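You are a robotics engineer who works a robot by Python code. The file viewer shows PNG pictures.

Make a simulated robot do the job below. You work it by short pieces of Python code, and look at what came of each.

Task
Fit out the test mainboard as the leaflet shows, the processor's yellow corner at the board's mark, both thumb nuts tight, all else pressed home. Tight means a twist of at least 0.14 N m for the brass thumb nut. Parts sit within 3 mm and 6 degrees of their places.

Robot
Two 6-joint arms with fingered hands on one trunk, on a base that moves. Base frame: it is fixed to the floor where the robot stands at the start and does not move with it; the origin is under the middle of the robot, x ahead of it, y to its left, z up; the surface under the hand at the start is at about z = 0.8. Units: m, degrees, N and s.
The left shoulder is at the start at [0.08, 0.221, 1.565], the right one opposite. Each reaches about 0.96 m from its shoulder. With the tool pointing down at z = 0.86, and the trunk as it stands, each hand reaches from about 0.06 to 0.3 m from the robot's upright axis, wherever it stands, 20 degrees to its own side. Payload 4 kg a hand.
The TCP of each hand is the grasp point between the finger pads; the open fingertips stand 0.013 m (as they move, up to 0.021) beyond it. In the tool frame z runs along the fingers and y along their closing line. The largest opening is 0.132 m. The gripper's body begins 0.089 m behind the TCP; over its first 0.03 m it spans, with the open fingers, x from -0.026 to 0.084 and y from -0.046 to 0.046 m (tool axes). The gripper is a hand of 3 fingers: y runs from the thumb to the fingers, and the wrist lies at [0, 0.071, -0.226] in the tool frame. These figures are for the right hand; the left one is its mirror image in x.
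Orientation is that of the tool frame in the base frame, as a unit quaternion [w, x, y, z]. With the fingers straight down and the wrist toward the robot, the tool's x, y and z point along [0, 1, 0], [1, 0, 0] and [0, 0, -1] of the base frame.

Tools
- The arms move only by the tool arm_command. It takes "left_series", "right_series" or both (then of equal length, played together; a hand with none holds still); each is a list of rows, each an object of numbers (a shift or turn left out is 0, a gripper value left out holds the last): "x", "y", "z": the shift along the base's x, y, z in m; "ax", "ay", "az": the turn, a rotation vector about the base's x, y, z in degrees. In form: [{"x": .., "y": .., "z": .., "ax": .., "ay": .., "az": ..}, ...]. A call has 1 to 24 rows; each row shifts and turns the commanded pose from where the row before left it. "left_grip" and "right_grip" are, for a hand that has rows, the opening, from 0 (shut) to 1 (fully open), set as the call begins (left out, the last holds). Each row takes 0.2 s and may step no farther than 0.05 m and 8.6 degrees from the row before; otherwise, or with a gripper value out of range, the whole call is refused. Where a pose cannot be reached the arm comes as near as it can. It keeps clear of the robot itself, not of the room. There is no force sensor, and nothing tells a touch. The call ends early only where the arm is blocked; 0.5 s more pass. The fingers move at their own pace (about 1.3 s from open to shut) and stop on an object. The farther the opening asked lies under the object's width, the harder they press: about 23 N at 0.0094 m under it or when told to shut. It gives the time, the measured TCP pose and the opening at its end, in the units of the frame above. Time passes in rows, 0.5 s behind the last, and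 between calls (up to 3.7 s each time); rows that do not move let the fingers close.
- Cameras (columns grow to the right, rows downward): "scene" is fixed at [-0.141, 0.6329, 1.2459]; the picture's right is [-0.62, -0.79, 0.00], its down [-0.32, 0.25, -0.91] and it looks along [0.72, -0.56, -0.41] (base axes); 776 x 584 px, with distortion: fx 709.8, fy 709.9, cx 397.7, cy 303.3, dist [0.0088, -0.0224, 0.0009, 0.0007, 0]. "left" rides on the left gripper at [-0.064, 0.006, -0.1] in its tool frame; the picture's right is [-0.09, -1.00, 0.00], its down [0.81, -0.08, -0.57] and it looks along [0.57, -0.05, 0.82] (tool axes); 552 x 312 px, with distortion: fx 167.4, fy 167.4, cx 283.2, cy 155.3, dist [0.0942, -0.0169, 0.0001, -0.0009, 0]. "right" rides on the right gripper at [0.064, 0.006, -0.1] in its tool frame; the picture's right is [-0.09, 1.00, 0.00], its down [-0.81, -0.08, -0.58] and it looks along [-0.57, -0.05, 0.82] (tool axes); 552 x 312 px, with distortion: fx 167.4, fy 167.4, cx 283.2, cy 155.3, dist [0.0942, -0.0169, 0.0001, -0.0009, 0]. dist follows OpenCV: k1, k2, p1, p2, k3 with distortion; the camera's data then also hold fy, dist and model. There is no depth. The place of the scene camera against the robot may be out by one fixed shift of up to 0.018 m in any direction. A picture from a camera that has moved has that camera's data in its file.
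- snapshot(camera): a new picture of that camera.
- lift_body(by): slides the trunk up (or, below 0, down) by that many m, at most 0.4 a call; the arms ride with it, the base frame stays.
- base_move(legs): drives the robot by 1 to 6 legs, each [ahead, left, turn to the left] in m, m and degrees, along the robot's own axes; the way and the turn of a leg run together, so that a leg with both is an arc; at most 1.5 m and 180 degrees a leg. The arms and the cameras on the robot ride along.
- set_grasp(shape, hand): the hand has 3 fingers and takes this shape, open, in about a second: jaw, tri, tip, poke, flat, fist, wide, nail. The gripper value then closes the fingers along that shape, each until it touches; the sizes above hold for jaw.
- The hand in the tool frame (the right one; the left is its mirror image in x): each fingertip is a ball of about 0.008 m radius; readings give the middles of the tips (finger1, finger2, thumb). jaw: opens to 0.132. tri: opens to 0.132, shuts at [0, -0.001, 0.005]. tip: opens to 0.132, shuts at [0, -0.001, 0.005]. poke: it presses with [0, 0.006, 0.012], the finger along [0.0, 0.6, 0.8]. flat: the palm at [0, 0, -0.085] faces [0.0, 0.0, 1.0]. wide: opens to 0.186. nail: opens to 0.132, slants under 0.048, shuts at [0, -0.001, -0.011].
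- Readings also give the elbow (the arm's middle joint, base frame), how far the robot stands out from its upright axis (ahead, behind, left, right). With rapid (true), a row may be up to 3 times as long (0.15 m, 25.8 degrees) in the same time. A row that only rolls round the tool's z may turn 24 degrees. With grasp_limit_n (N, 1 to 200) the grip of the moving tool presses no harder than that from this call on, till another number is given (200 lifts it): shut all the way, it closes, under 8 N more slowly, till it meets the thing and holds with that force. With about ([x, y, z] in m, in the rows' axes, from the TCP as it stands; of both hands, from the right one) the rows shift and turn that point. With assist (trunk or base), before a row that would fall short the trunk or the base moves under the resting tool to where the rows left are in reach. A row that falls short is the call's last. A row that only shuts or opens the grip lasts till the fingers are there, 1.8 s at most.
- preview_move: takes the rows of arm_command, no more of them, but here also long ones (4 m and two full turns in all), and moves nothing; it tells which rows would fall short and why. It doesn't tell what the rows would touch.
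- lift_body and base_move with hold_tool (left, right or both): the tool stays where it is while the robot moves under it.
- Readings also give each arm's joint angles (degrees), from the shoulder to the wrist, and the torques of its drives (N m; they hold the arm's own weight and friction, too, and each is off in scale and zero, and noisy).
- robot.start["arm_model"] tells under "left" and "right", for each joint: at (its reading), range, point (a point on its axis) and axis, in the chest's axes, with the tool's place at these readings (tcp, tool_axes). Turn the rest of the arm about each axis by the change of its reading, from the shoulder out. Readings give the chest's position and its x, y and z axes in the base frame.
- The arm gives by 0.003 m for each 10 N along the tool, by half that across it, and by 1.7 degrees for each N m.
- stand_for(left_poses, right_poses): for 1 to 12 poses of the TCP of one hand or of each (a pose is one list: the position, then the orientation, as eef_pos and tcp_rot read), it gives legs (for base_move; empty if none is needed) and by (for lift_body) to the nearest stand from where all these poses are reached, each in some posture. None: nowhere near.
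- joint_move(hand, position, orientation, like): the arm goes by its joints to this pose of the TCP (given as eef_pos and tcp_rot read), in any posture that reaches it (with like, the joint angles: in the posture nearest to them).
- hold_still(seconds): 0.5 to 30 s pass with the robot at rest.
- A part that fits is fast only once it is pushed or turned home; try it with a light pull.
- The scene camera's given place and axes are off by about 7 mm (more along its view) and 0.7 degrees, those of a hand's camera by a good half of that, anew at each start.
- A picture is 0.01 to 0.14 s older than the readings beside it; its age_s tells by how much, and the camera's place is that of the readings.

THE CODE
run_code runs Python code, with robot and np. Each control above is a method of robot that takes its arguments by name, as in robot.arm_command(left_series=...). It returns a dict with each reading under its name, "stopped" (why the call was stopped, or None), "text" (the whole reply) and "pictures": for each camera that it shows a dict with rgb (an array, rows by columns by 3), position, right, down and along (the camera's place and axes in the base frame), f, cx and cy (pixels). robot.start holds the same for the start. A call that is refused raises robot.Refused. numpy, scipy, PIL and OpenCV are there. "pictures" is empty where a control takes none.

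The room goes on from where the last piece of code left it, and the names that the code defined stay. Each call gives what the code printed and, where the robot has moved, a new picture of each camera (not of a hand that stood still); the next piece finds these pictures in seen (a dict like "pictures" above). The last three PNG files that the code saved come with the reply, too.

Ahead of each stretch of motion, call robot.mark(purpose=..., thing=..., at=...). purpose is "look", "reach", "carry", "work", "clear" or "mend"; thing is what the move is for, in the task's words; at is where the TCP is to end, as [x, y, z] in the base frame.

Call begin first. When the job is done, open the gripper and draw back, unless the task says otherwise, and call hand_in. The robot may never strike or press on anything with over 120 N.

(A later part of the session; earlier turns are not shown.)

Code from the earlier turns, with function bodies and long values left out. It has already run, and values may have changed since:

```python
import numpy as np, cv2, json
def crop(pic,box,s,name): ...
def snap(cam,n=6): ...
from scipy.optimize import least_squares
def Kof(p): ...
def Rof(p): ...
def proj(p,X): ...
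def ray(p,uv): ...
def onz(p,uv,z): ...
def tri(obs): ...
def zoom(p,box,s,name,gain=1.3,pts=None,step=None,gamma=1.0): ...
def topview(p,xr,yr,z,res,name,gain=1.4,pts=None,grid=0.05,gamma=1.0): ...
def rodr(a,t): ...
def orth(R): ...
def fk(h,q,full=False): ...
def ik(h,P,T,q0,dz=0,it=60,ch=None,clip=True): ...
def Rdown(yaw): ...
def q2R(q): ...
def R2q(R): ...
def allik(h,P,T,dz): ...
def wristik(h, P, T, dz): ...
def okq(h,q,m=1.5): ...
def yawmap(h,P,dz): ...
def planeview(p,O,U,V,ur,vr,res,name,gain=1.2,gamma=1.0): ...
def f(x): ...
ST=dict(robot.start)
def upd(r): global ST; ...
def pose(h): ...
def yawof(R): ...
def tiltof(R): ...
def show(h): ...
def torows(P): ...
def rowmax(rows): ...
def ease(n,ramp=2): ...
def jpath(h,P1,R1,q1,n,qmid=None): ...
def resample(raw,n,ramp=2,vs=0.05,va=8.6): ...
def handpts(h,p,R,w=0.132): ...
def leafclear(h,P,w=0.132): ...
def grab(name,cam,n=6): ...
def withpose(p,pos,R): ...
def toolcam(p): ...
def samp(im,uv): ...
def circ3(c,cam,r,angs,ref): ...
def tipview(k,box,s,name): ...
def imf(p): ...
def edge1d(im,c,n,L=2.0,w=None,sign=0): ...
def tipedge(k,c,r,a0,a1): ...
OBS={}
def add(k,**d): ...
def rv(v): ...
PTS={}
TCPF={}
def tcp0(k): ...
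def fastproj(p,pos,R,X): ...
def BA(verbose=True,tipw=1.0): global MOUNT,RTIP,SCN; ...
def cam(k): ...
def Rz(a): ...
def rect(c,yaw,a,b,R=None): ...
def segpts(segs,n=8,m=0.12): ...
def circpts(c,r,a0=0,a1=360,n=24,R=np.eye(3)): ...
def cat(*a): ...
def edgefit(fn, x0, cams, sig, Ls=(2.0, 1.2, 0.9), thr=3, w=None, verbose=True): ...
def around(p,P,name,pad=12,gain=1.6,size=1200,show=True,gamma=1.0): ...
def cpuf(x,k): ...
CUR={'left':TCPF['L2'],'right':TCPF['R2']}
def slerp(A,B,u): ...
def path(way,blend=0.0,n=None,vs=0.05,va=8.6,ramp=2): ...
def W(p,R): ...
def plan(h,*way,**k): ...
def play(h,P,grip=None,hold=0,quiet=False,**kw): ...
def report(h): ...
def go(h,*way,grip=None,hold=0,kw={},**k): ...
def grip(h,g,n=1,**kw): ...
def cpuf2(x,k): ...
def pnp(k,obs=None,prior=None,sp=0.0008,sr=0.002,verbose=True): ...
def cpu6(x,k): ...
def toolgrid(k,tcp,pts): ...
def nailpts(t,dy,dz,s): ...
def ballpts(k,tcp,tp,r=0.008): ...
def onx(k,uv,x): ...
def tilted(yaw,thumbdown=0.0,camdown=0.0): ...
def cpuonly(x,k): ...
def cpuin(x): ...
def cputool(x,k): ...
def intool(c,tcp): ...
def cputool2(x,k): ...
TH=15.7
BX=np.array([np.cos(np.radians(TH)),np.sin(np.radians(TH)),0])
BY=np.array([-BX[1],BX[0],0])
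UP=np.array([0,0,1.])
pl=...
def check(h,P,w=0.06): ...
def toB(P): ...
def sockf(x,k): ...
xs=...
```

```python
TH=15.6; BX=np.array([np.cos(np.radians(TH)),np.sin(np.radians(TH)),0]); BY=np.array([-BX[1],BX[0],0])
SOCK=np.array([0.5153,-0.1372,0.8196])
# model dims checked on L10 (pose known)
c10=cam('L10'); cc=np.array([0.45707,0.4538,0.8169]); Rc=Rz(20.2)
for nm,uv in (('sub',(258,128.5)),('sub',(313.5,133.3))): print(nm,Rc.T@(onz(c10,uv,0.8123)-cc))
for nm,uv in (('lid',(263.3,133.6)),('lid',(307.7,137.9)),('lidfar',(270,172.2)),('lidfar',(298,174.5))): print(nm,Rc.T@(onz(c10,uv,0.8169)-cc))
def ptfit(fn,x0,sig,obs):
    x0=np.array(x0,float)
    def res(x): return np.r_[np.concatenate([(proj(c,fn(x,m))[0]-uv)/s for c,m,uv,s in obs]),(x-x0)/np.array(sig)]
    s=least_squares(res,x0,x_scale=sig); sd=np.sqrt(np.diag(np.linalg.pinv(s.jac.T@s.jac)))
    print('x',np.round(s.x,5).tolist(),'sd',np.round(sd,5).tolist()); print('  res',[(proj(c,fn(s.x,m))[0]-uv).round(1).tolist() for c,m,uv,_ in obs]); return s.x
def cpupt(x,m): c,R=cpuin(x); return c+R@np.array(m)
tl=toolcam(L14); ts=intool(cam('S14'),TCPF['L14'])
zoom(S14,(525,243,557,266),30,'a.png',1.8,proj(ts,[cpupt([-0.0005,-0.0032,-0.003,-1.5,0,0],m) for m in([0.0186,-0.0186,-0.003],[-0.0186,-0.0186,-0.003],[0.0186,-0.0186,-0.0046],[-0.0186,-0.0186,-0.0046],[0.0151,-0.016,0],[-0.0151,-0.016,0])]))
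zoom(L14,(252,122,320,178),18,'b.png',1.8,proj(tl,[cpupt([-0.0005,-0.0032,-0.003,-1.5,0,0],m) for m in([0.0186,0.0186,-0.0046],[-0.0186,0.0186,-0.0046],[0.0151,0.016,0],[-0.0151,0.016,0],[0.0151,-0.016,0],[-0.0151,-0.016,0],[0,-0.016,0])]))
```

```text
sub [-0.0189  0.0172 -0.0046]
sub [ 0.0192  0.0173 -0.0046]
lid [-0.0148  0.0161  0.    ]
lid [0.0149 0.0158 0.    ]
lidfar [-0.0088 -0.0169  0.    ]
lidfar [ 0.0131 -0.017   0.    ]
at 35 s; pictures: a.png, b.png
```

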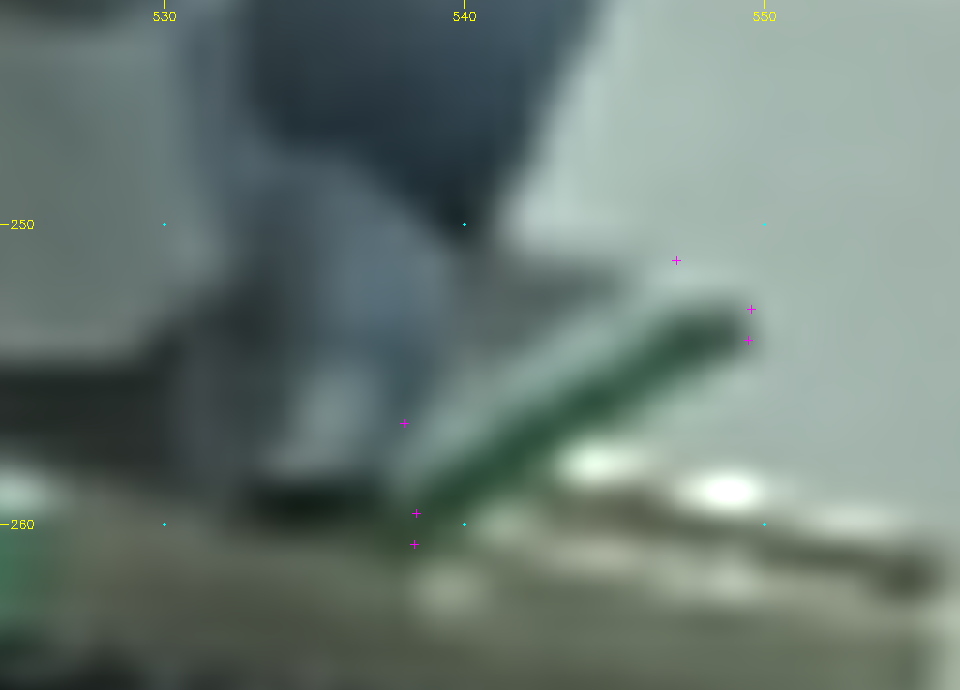

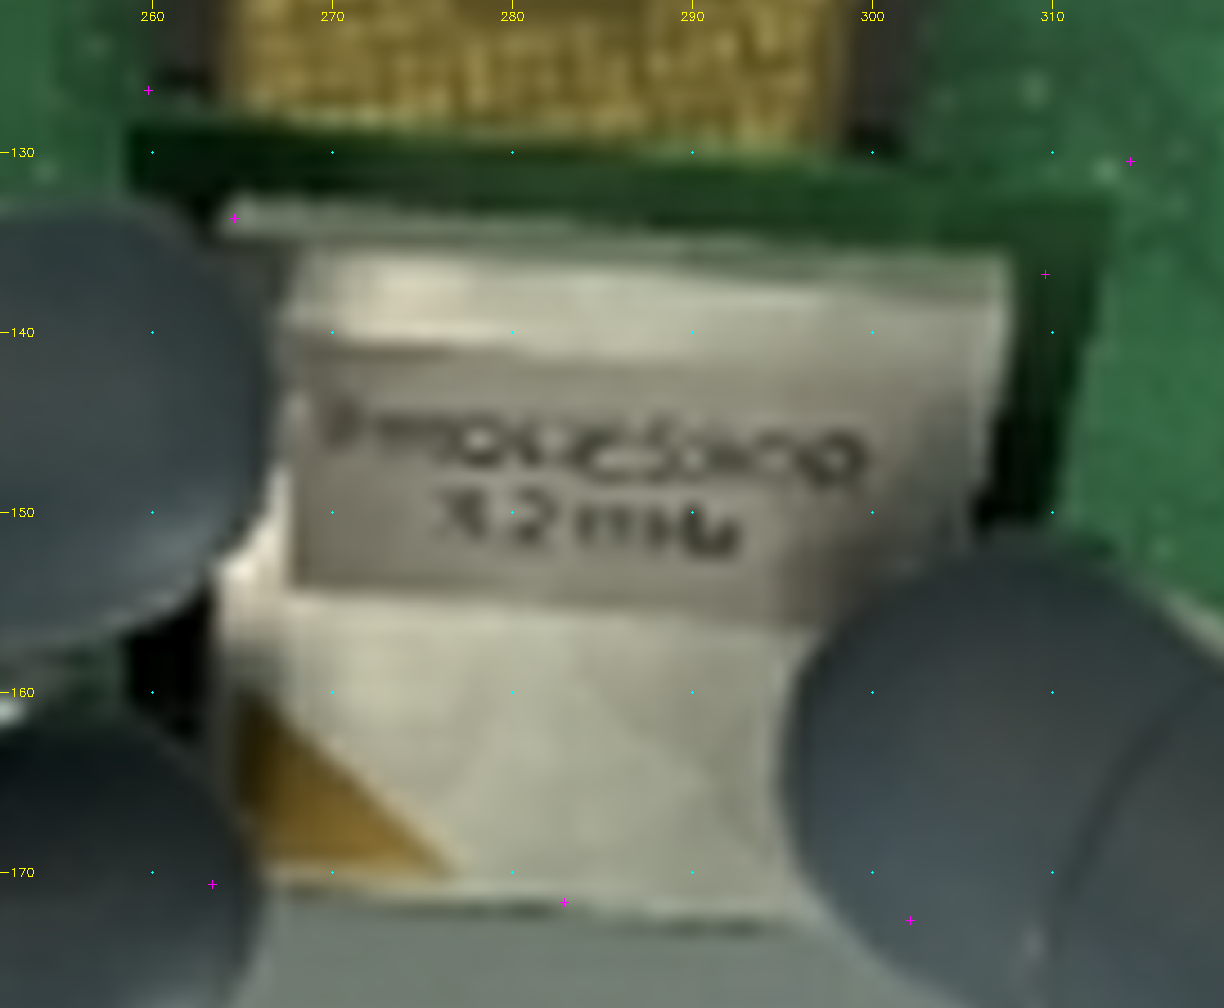

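```python
CUR['left']=TCPF['L14']; print(CUR['left'][0])
Rs=tilted(TH+90,-0.8); off=np.array([-0.0003,-0.0025,0.002])
Ps=SOCK-Rs@off; print(Ps)
go('left',W(Ps+[0,0,0.0075],Rs),vs=0.02)
grab('L15','left',12); grab('S15','scene',8)
zoom(L15,(205,85,365,190),9,'a.png',2.0,gamma=0.85); zoom(S15,(495,262,565,315),20,'b.png',1.7,gamma=0.85)
```

```text
[ 0.5148 -0.1349  0.8851]
[ 0.5143 -0.1348  0.8216]
left t=36.6 p=[ 0.5159 -0.1344  0.8272] err(mm)=[ 1.6  0.4 -1.9] yaw=105.40 tilt=[ 0.21 -0.67] w=0.0179 q=[-34.5, 19.2, 0.0, 70.5, 29.0, -59.8, 131.8] stop=None
   > left joints allow a turn about the tool's z of: [100.0, -30.0]
at 37 s; pictures: scene, left, a.png, b.png
```

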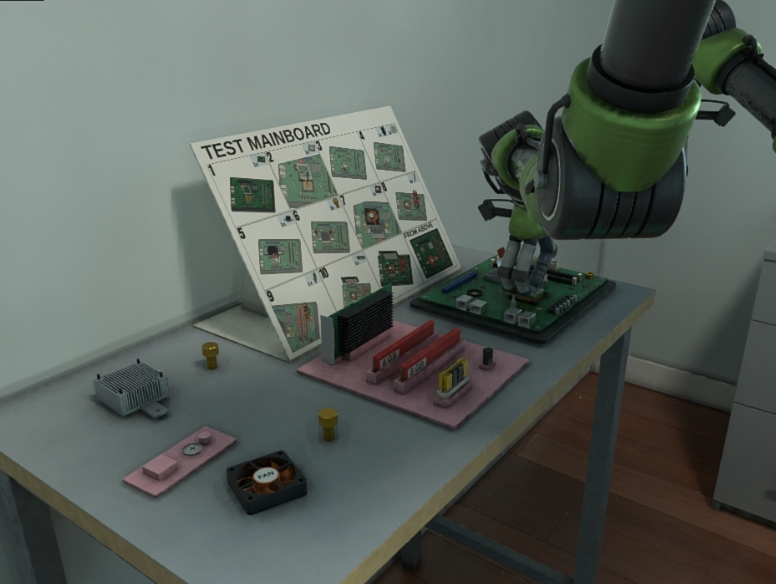

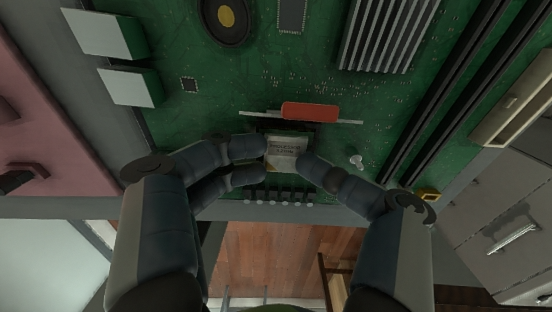

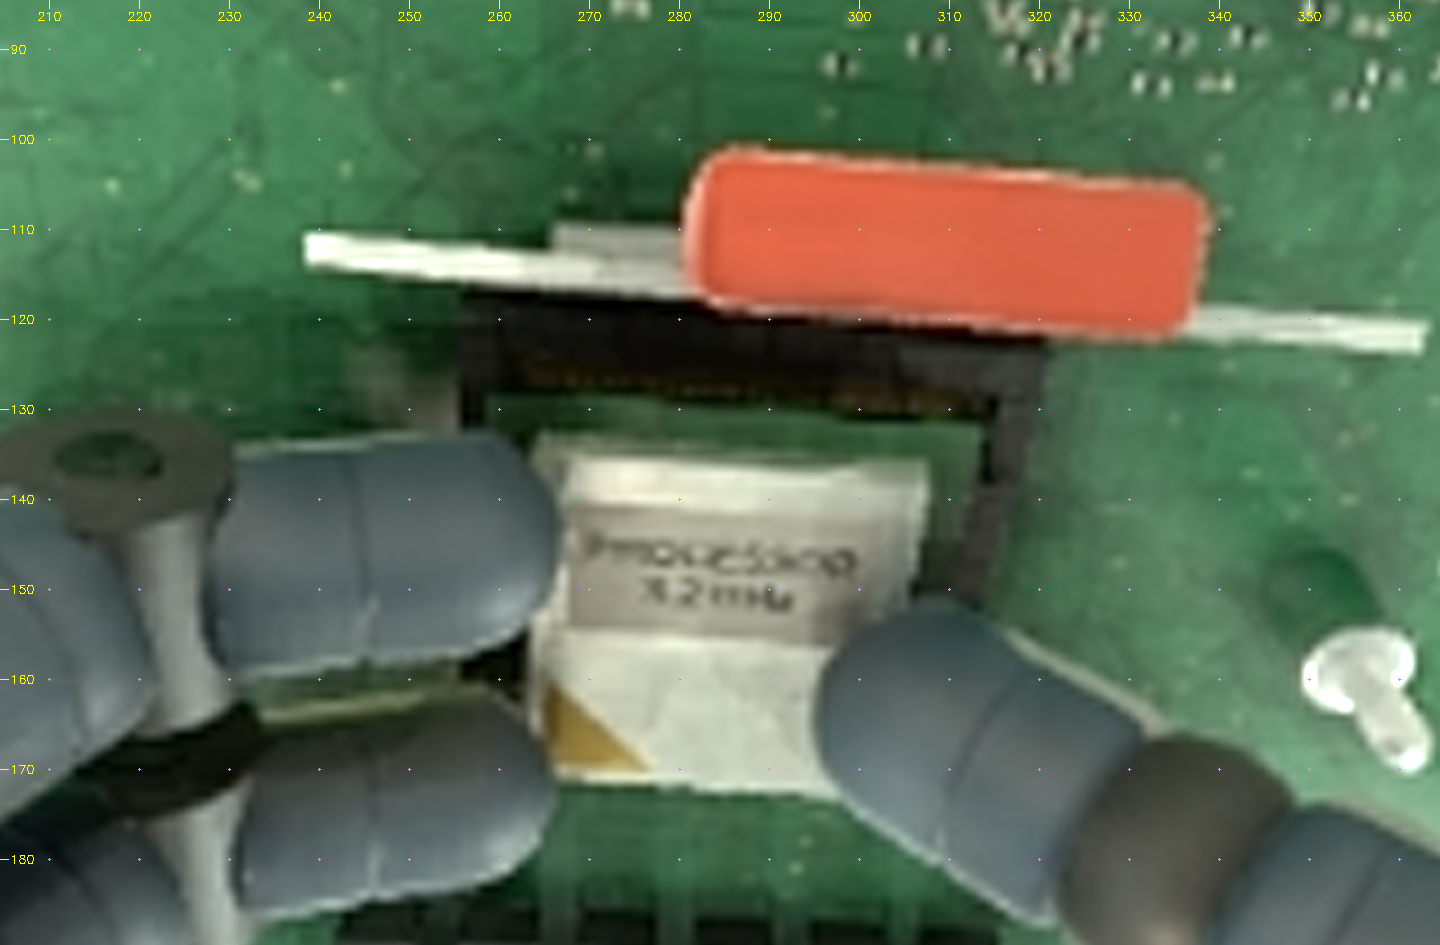

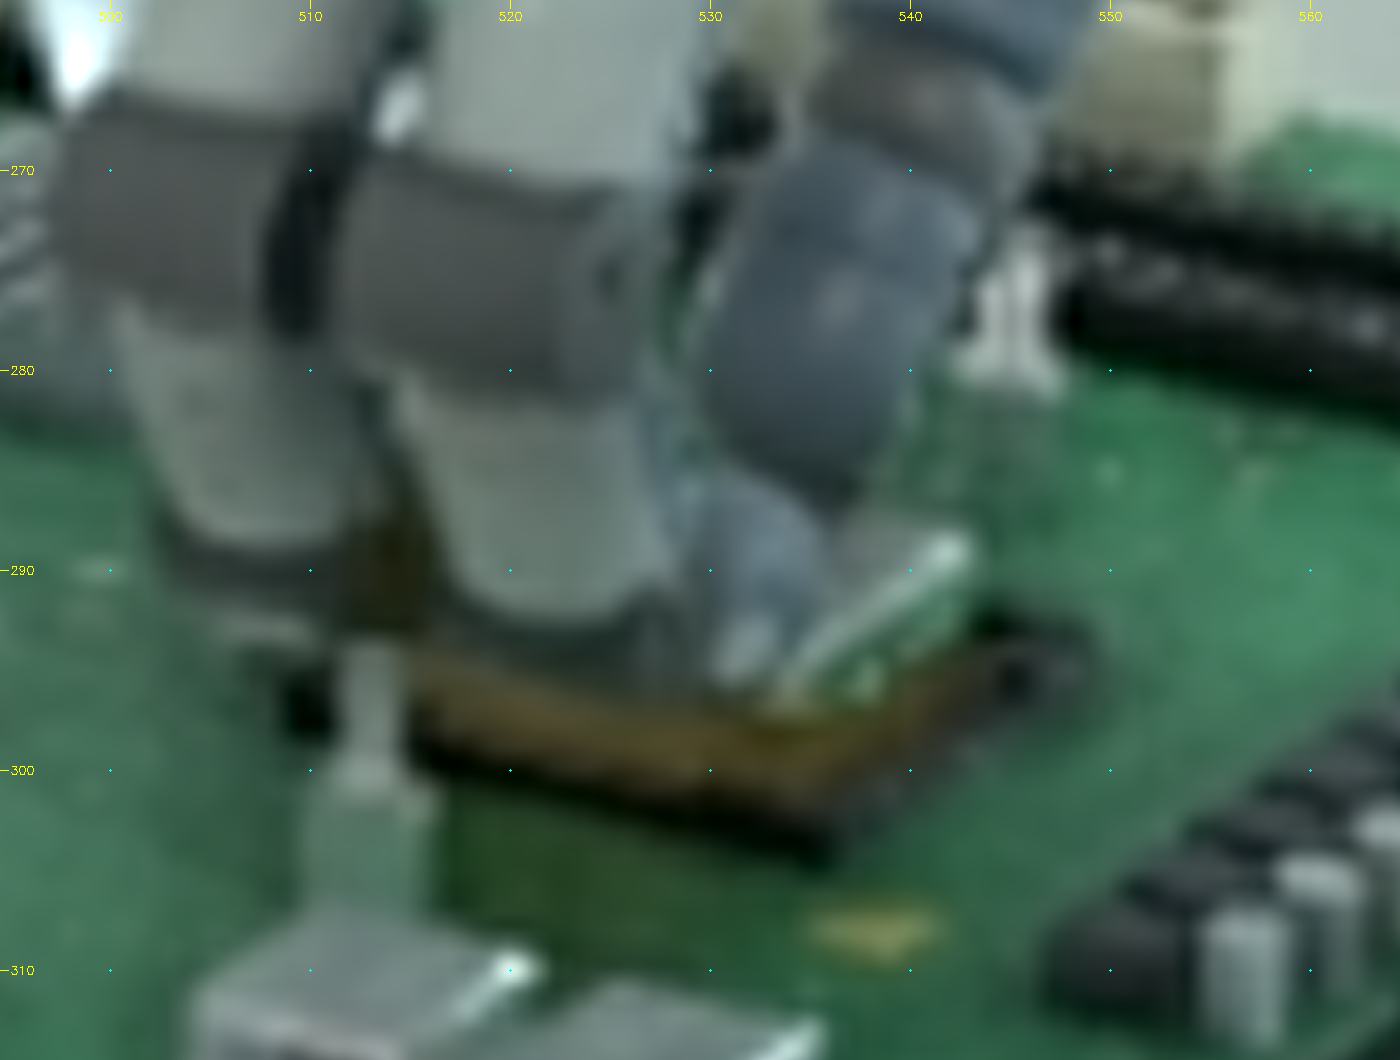

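```python
def patch(c,P,half,res):
    g=np.arange(-half,half+res/2,res); A,B=np.meshgrid(g,g)
    Q=P+np.stack([A.ravel(),B.ravel(),0*A.ravel()],1); uv=proj(c,Q).astype(np.float32)
    H,Wd=c['rgb'].shape[:2]
    if uv[:,0].min()<0 or uv[:,1].min()<0 or uv[:,0].max()>Wd-1 or uv[:,1].max()>H-1 or np.any((Q-c['position'])@c['along']<0.3*np.linalg.norm(Q-c['position'],axis=1)): return None
    o=cv2.remap(imf(c),uv[:,0].reshape(A.shape),uv[:,1].reshape(A.shape),cv2.INTER_CUBIC)
    return cv2.GaussianBlur(np.sqrt(np.clip(o,0,None)),(0,0),1.2)
def match(c,ref,P,half=0.005,srch=0.003,res=0.0003):
    a=patch(ref,P,half,res); n=int(round(srch/res)); b=patch(c,P,half+n*res,res)
    if a is None or b is None: return None,0
    m=cv2.matchTemplate(b,a,cv2.TM_CCOEFF_NORMED); j,i=np.unravel_index(m.argmax(),m.shape)
    if min(i,j)<1 or i>m.shape[1]-2 or j>m.shape[0]-2: return None,0
    sub=lambda l,c_,r:0.5*(l-r)/(l-2*c_+r)
    d=np.array([i-n+sub(*m[j,i-1:i+2]),j-n+sub(*m[j-1:j+2,i]),0])*res
    return proj(c,P+d)[0],float(m[j,i])
LM={'chipA':0.006,'chipB':0.005,'chipC':0.007,'chipD':0.009,'hold_c':0.006,'yel':0.006,'screwNR':0.005,'latch_a0':0.004,'latch_b0':0.004,'atxNL':0.004,'atxFL':0.004,'atxNR':0.004,'atxFR':0.004,'screwFR':0.005,'screwFL':0.005,'mark':0.006,'pci_l':0.004,'latch_a1':0.004,'latch_b1':0.004}
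REFS={n:[k for k in ('L14','R0') if k in OBS[n]][0] for n in LM if any(k in OBS[n] for k in('L14','R0'))}
def autoloc(k,thr=0.85,skip=(),verbose=True):
    got={}
    for n,r in REFS.items():
        if n in skip or r==k: continue
        uv,sc=match(cam(k),cam(r),PTS[n],LM[n])
        if sc>thr: OBS[n][k]=uv; got[n]=round(sc,2)
        else: OBS[n].pop(k,None) if n in skip else None
    if verbose: print(got)
    return pnp(k,verbose=verbose)
# small parts on the board as extra landmarks (seen in L14)
for i,uv in enumerate([(267.5,60),(274,65),(286,61),(328,69.5),(338,70),(331,75),(361,80.5),(355,101),(346,131),(244,52),(223,61),(243,82.5),(383,10),(380,50),(365,57),(389,27)]):
    n='smd%d'%i; PTS[n]=onz(cam('L14'),uv,0.8166); OBS[n]={'L14':np.array(uv,float)}; LM[n]=0.005; REFS[n]='L14'
add('L15',stud2=(361.3,168))
autoloc('L15')
tl=cam('L15')
sp=segpts(rect(SOCK,TH,0.0368,0.0368)+rect(SOCK+[0,0,0.002],TH,0.045,0.045),9,0)[0]
zoom(L15,(245,112,330,160),16,'a.png',2.0,proj(tl,sp),gamma=0.7)
P,R=TCPF['L15']; d=P+R@off-SOCK; print('cpu offset board x,y,z mm',1e3*np.array([d@BX,d@BY,d[2]]))
```

```text
{'chipA': 0.91, 'yel': 0.88, 'atxNL': 0.9, 'smd0': 0.88, 'smd9': 0.92}
L15 tcp [ 0.5149 -0.133   0.8275] d [-0.3  1.2 -0.1] yaw 105.38 [ 0.24 -0.65] {'yel': [-0.3, -0.1], 'stud2': [-1.0, -0.1], 'chipA': [-0.1, 0.1], 'atxNL': [0.6, 0.0], 'smd0': [0.2, -0.1], 'smd9': [0.1, 0.1]}
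cpu offset board x,y,z mm [1.0439 1.6734 5.9787]
at 37 s; pictures: a.png
```

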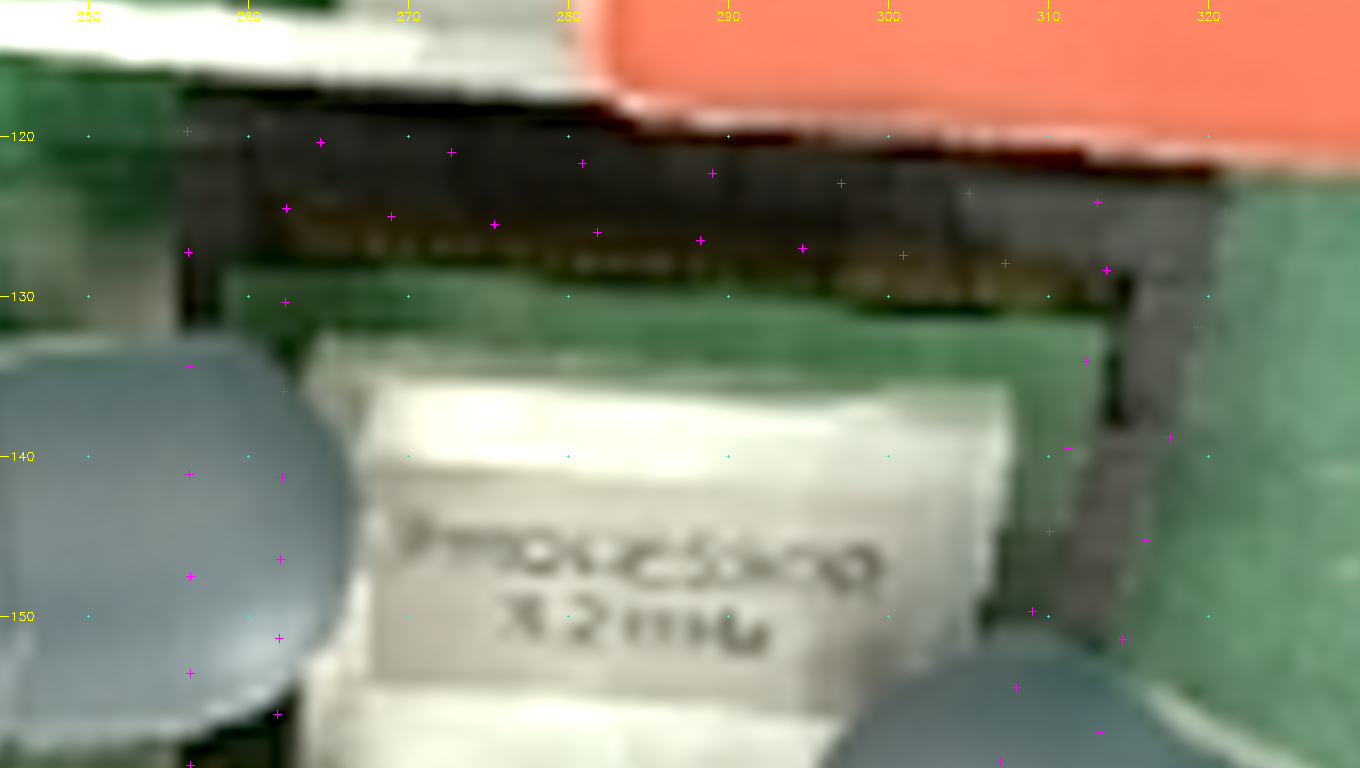

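```python
def relB(P,O=None): 
    d=np.atleast_2d(P)-(SOCK if O is None else O); return (1e3*np.c_[d@BX,d@BY,d[:,2]]).round(2)
for z in (0.8255,0.827,0.8285): print(z,relB(onz(tl,[(258.6,127.9),(313.5,131.7)],z)).tolist())
print('walls',relB(onz(tl,[(255.8,120),(260.3,124),(315.5,128.8),(320.6,125),(313.7,138.2)],0.8216)).tolist())
print('scene',[relB(onz(cam('S15'),[(535.5,297.5)],z)).tolist() for z in (0.8255,0.827)])
CUR['left']=TCPF['L15']; c=CUR['left']
go('left',W(c[0]-0.0009*BX-0.0016*BY-0.0022*UP,Rz(0.2)@c[1]),n=2)
grab('L16','left',12); grab('S16','scene',8)
autoloc('L16',thr=0.8); tl=cam('L16')
zoom(L16,(245,112,330,160),16,'a.png',2.0,proj(tl,sp),gamma=0.7); zoom(S16,(515,280,555,310),30,'b.png',1.7,gamma=0.8)
P,R=TCPF['L16']; print(relB(P+R@off))
```

```text
0.8255 [[18.46, 20.48, 5.9], [18.69, -17.28, 5.9]]
0.827 [[19.2, 20.32, 7.4], [19.43, -16.89, 7.4]]
0.8285 [[19.94, 20.17, 8.9], [20.17, -16.5, 8.9]]
walls [[22.25, 22.77, 2.0], [19.59, 19.71, 2.0], [19.13, -19.26, 2.0], [22.27, -22.2, 2.0], [11.54, -19.48, 2.0]]
scene [[[-17.31, 15.4, 5.9]], [[-18.81, 18.7, 7.4]]]
left t=37.4 p=[ 0.515  -0.1359  0.8256] err(mm)=[ 0.5 -1.2  0.3] yaw=105.40 tilt=[ 0.21 -0.67] w=0.0179 q=[-34.6, 19.5, 0.0, 69.7, 29.1, -59.3, 131.6] stop=None
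   > left joints allow a turn about the tool's z of: [100.0, -30.0]
{'chipA': 0.89, 'yel': 0.81, 'atxNL': 0.92, 'smd0': 0.88, 'smd7': 0.85, 'smd9': 0.91, 'smd13': 0.86}
L16 tcp [ 0.5153 -0.1346  0.8256] d [-0.1  1.4 -0.2] yaw 105.40 [ 0.27 -0.6 ] {'yel': [-0.6, 0.1], 'chipA': [-0.1, 0.1], 'atxNL': [0.4, 0.0], 'smd0': [-0.0, -0.0], 'smd7': [0.4, -0.1], 'smd9': [0.1, -0.0], 'smd13': [-0.4, -0.0]}
[[ 1.02 -0.03  4.03]]
at 37 s; pictures: scene, a.png, b.png
```

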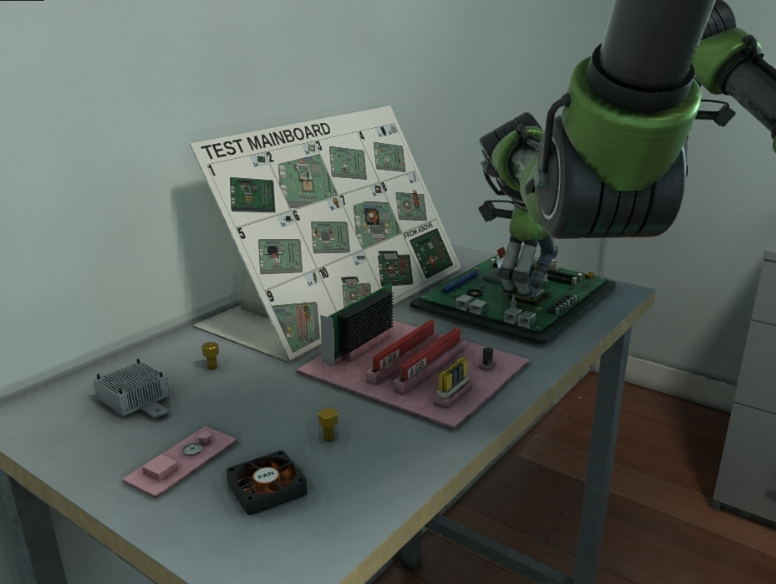

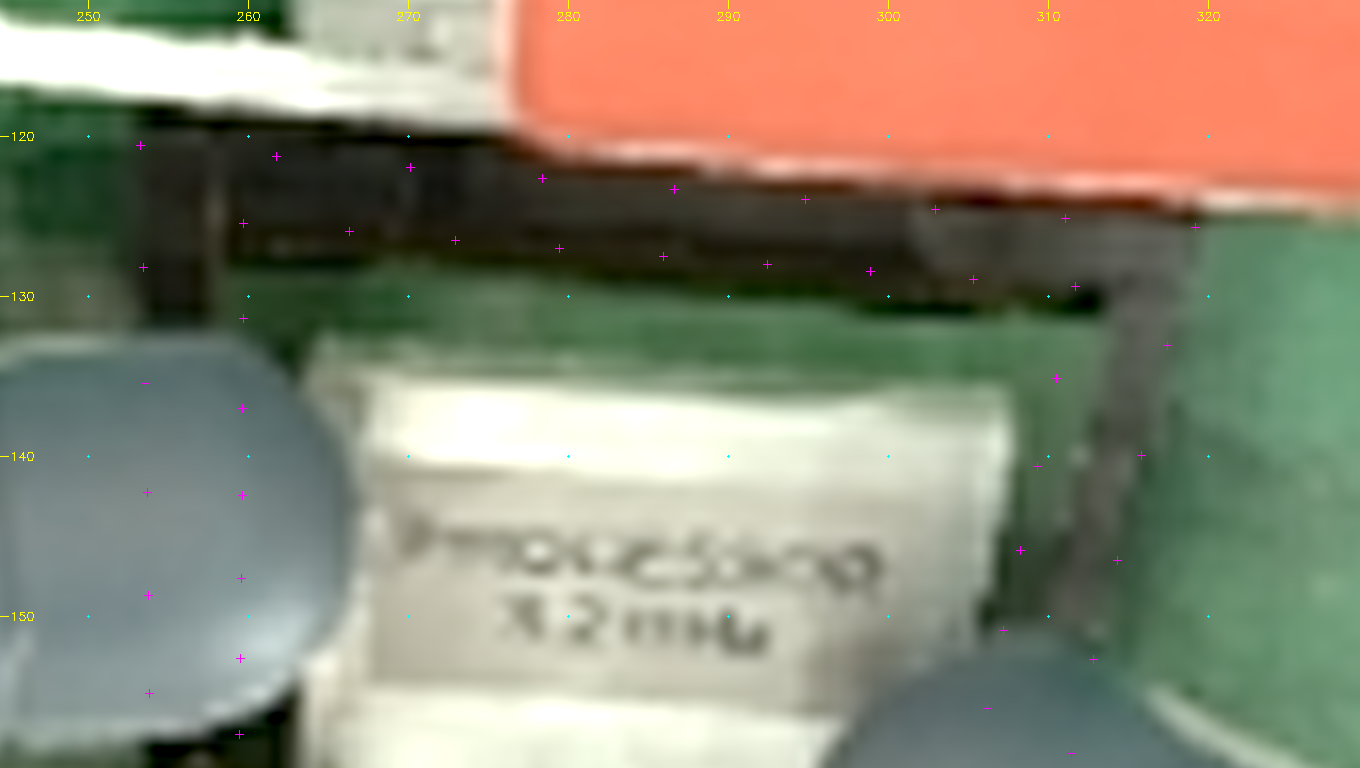

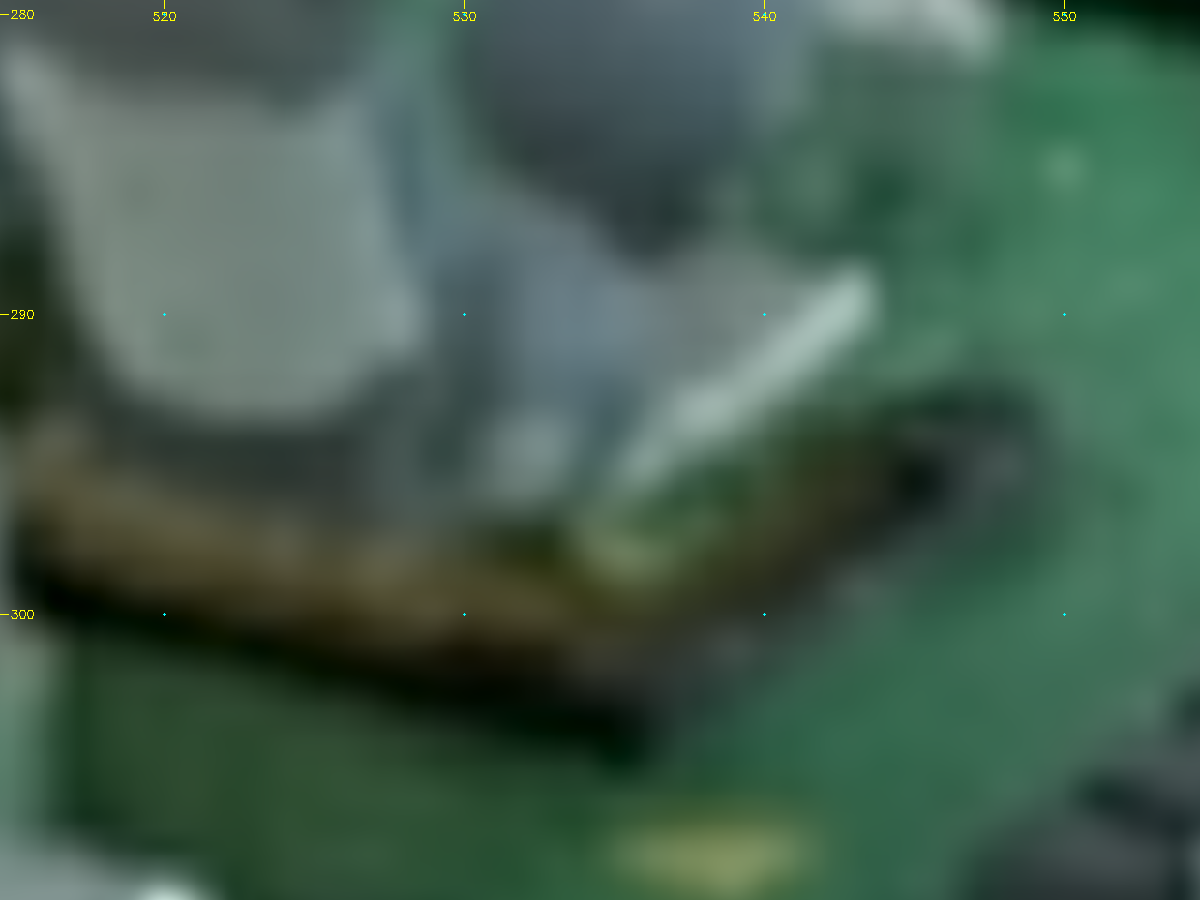

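```python
c=CUR['left']
go('left',W(c[0]-0.0005*BX-0.0062*UP,c[1]),n=3)
grab('L17','left',12); grab('S17','scene',8)
autoloc('L17',thr=0.8); tl=cam('L17'); print(ST['left_joint torques'],ST['left_fingertips'])
zoom(L17,(245,112,330,180),16,'a.png',2.0,proj(tl,sp),gamma=0.7); zoom(S17,(515,280,555,310),30,'b.png',1.7,gamma=0.8)
P,R=TCPF['L17']; print(relB(P+R@off))
```

```text
left t=38.3 p=[ 0.5146 -0.1364  0.8211] err(mm)=[ 0.6 -1.5  2. ] yaw=105.40 tilt=[ 0.22 -0.78] w=0.0181 q=[-34.7, 19.5, 0.0, 68.9, 29.3, -58.5, 131.2] stop=None
   > left joints allow a turn about the tool's z of: [90.0, -30.0]
{'chipA': 0.87, 'atxNL': 0.89, 'smd0': 0.88, 'smd4': 0.82, 'smd7': 0.85, 'smd9': 0.88, 'smd13': 0.85}
L17 tcp [ 0.5148 -0.1349  0.8212] d [-0.2  1.2  0.3] yaw 105.46 [ 0.16 -0.8 ] {'chipA': [-0.2, 0.1], 'atxNL': [0.2, -0.0], 'smd0': [0.2, -0.1], 'smd4': [-0.0, -0.3], 'smd7': [-0.1, -0.0], 'smd9': [0.0, 0.1], 'smd13': [-0.2, 0.1]}
[0.83, 11.18, 0.63, 5.66, 0.17, 0.58, 0.26] [[-0.0118, 0.0189, -0.0095], [0.0118, 0.0181, -0.0097], [0.0003, -0.0179, -0.0118]]
[[ 0.4  -0.22 -0.34]]
at 38 s; pictures: scene, left, a.png, b.png
```

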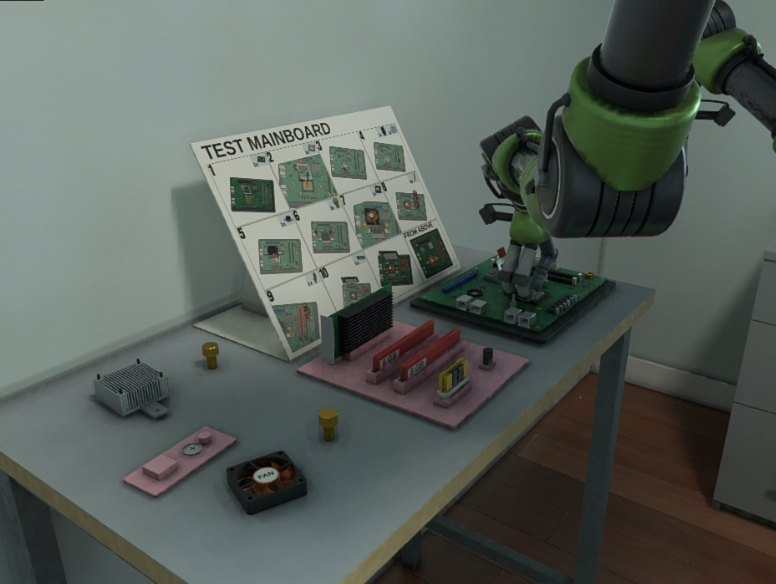

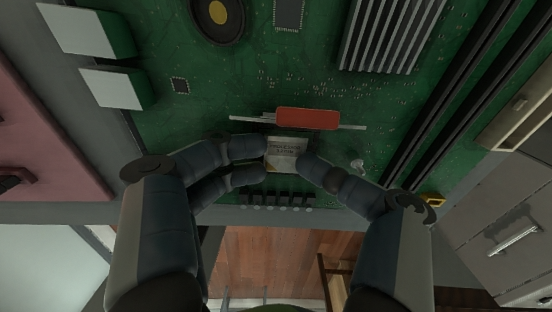

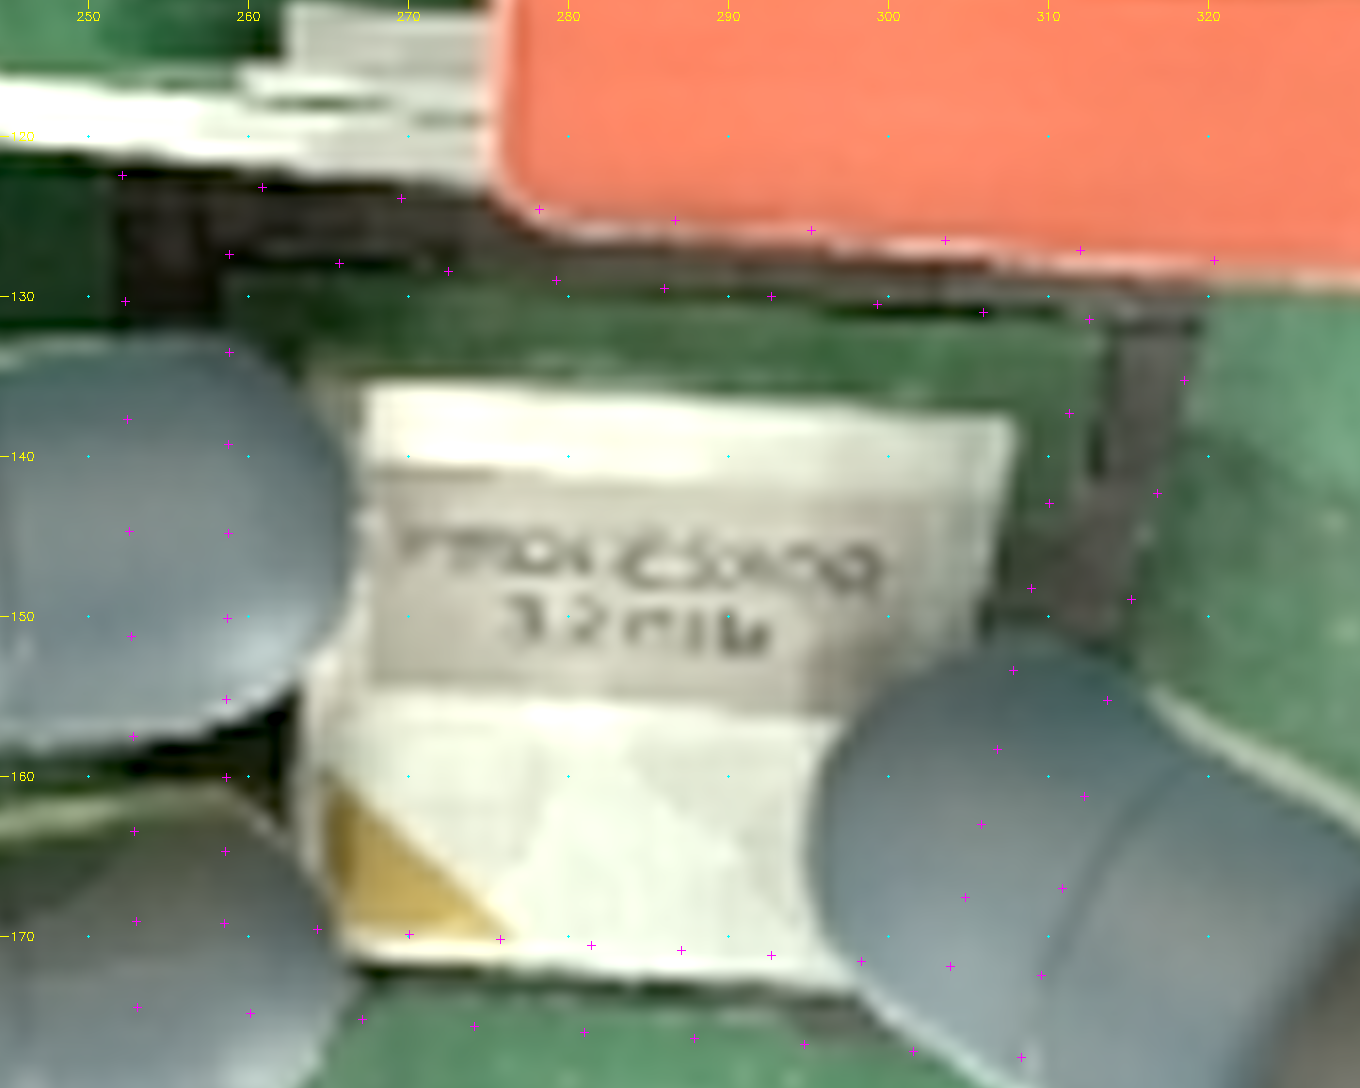

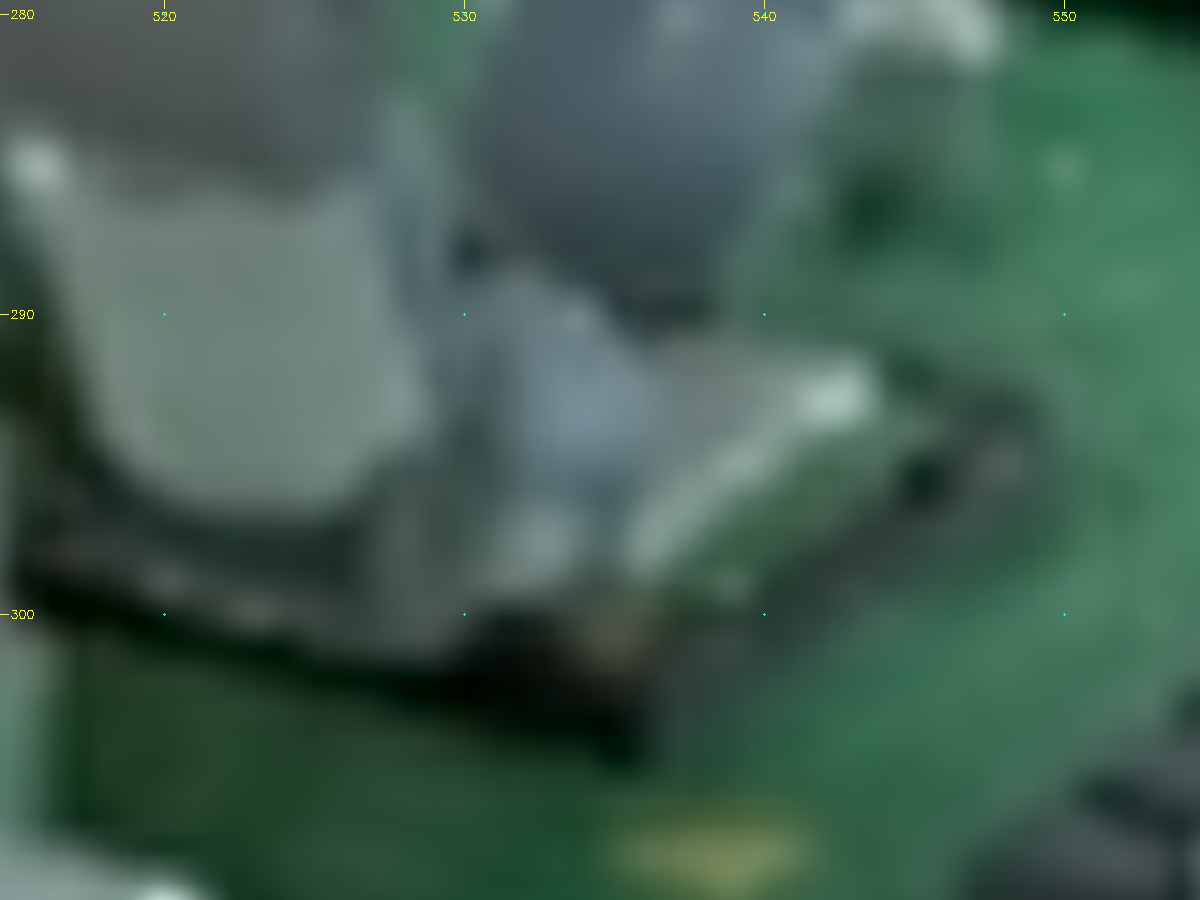

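```python
for nm,o in {'plateL':dict(L14=(254.3,76.3),L15=(238.5,112.3),S0=(496.3,260.7)),'plateR':dict(L14=(325.7,83.5),L15=(362.7,122),S0=(511,253)),
  'tabFL':dict(L14=(279.3,65.6),L15=(282.5,100.5)),'tabFR':dict(L14=(308.7,68.6),L15=(339.5,105.3)),'tabNR':dict(L14=(308,78),L15=(337,122.5),S0=(503,246)),'tabNL':dict(L14=(278.3,75.5),L15=(280.5,118)),
  'botL':dict(S0=(506.3,294),R2=(337.5,197.5)),'botR':dict(S0=(520.5,285),R2=(319,192.5))}.items():
    X,e=tri([(cam(k),uv) for k,uv in o.items()]); print(nm,relB(X),e)
robot.mark(purpose='work',thing='processor',at=[0.5145,-0.135,0.821])
c=CUR['left']
go('left',W(c[0]-0.003*UP,c[1]),n=2); print(ST['left_joint torques'])
grab('L18','left',8); autoloc('L18',thr=0.8); print(relB(TCPF['L18'][0]+TCPF['L18'][1]@off))
zoom(L18,(245,112,330,180),16,'a.png',2.0,gamma=0.7)
```

```text
plateL [[46.71 22.75 51.78]] [[-0.1, 0.1], [0.2, -0.2], [-0.0, -0.0]]
plateR [[ 46.51 -22.96  51.01]] [[-0.1, 0.4], [0.1, -0.6], [0.0, -0.0]]
tabFL [[55.59  7.94 62.81]] [[-0.2, 0.0], [0.3, -0.0]]
tabFR [[55.54 -8.33 62.61]] [[-0.2, 0.2], [0.5, -0.4]]
tabNR [[51.98 -7.82 65.6 ]] [[-0.9, -0.9], [0.5, -1.5], [0.6, -0.2]]
tabNL [[51.03  8.13 64.18]] [[-0.2, 0.0], [0.3, -0.0]]
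botL [[26.39 22.06  2.17]] [[0.4, 0.5], [-0.1, 0.5]]
botR [[ 26.69 -22.14   3.44]] [[-0.2, -0.2], [0.0, -0.2]]
left t=38.9 p=[ 0.5149 -0.1367  0.8206] err(mm)=[ 0.9 -1.8  4.5] yaw=105.40 tilt=[ 0.33 -0.76] w=0.0188 q=[-34.6, 19.7, 0.0, 68.5, 29.5, -58.3, 130.9] stop=None
   > left joints allow a turn about the tool's z of: [90.0, -30.0]
[2.18, 10.88, 0.32, 3.17, -0.34, 0.75, 0.06]
{'chipA': 0.89, 'atxNL': 0.88, 'smd0': 0.85, 'smd4': 0.81, 'smd5': 0.81, 'smd7': 0.86, 'smd9': 0.9, 'smd13': 0.86}
L18 tcp [ 0.515  -0.1353  0.8207] d [-0.2  1.1  0.3] yaw 105.47 [ 0.25 -0.88] {'chipA': [-0.2, 0.1], 'atxNL': [0.2, 0.1], 'smd0': [0.2, -0.1], 'smd4': [-0.2, -0.2], 'smd5': [0.0, -0.1], 'smd7': [0.1, -0.1], 'smd9': [0.0, 0.2], 'smd13': [-0.3, 0.1]}
[[ 0.54 -0.59 -0.88]]
at 39 s; pictures: scene, a.png
```

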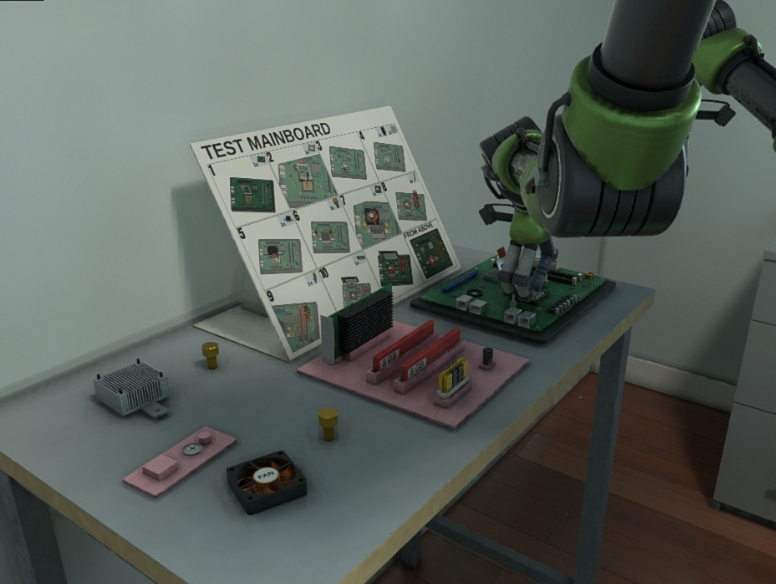

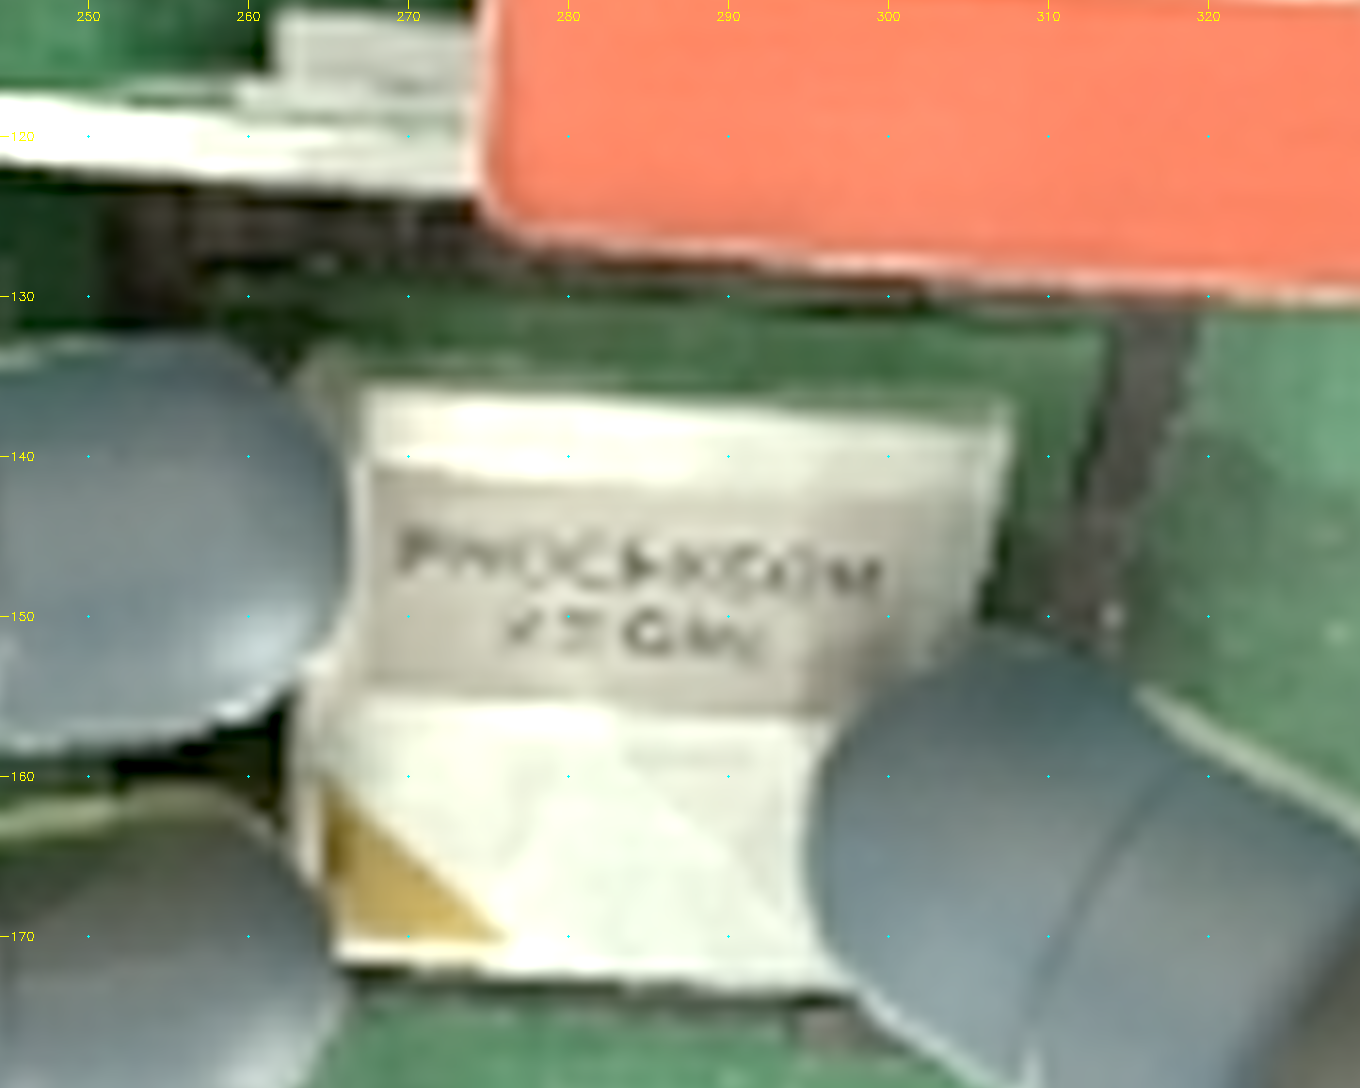

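```python
robot.mark(purpose='clear',thing='processor',at=[0.52,-0.138,0.89])
c=CUR['left']; Rf=Rdown(TH+90)
def B(x,y,z): return SOCK+1e-3*(x*BX+y*BY+z*UP)
go('left',W(c[0]+0.0045*UP,c[1]),n=1,quiet=True)
c=CUR['left']
play('left',[c]+plan('left',W(c[0]+0.02*UP,c[1]),W(B(8,0,72),Rf),blend=0.01,vs=0.025),grip=0.0235/0.131)
grab('L19','left',10); grab('S19','scene',8); autoloc('L19',thr=0.8)
zoom(L19,(235,65,335,150),14,'a.png',1.7,gamma=0.85); zoom(S19,(495,270,560,315),22,'b.png',1.5,gamma=0.85)
```

```text
Traceback (most recent call last):
  File "code44", line 5, in <module>
    go('left',W(c[0]+0.0045*UP,c[1]),n=1,quiet=True)
    ~~^^^^^^^^^^^^^^^^^^^^^^^^^^^^^^^^^^^^^^^^^^^^^^
  File "code18", line 30, in go
    def go(h,*way,grip=None,hold=0,kw={},**k): return play(h,plan(h,*way,**k),grip,hold,**kw)
                                                             ~~~~^^^^^^^^^^^^
  File "code18", line 17, in plan
    def plan(h,*way,**k): return path([CUR[h]]+list(way),**k)
                                 ~~~~^^^^^^^^^^^^^^^^^^^^^^^^
TypeError: path() got an unexpected keyword argument 'quiet'
at 39 s; pictures: none, as the robot has not moved
```

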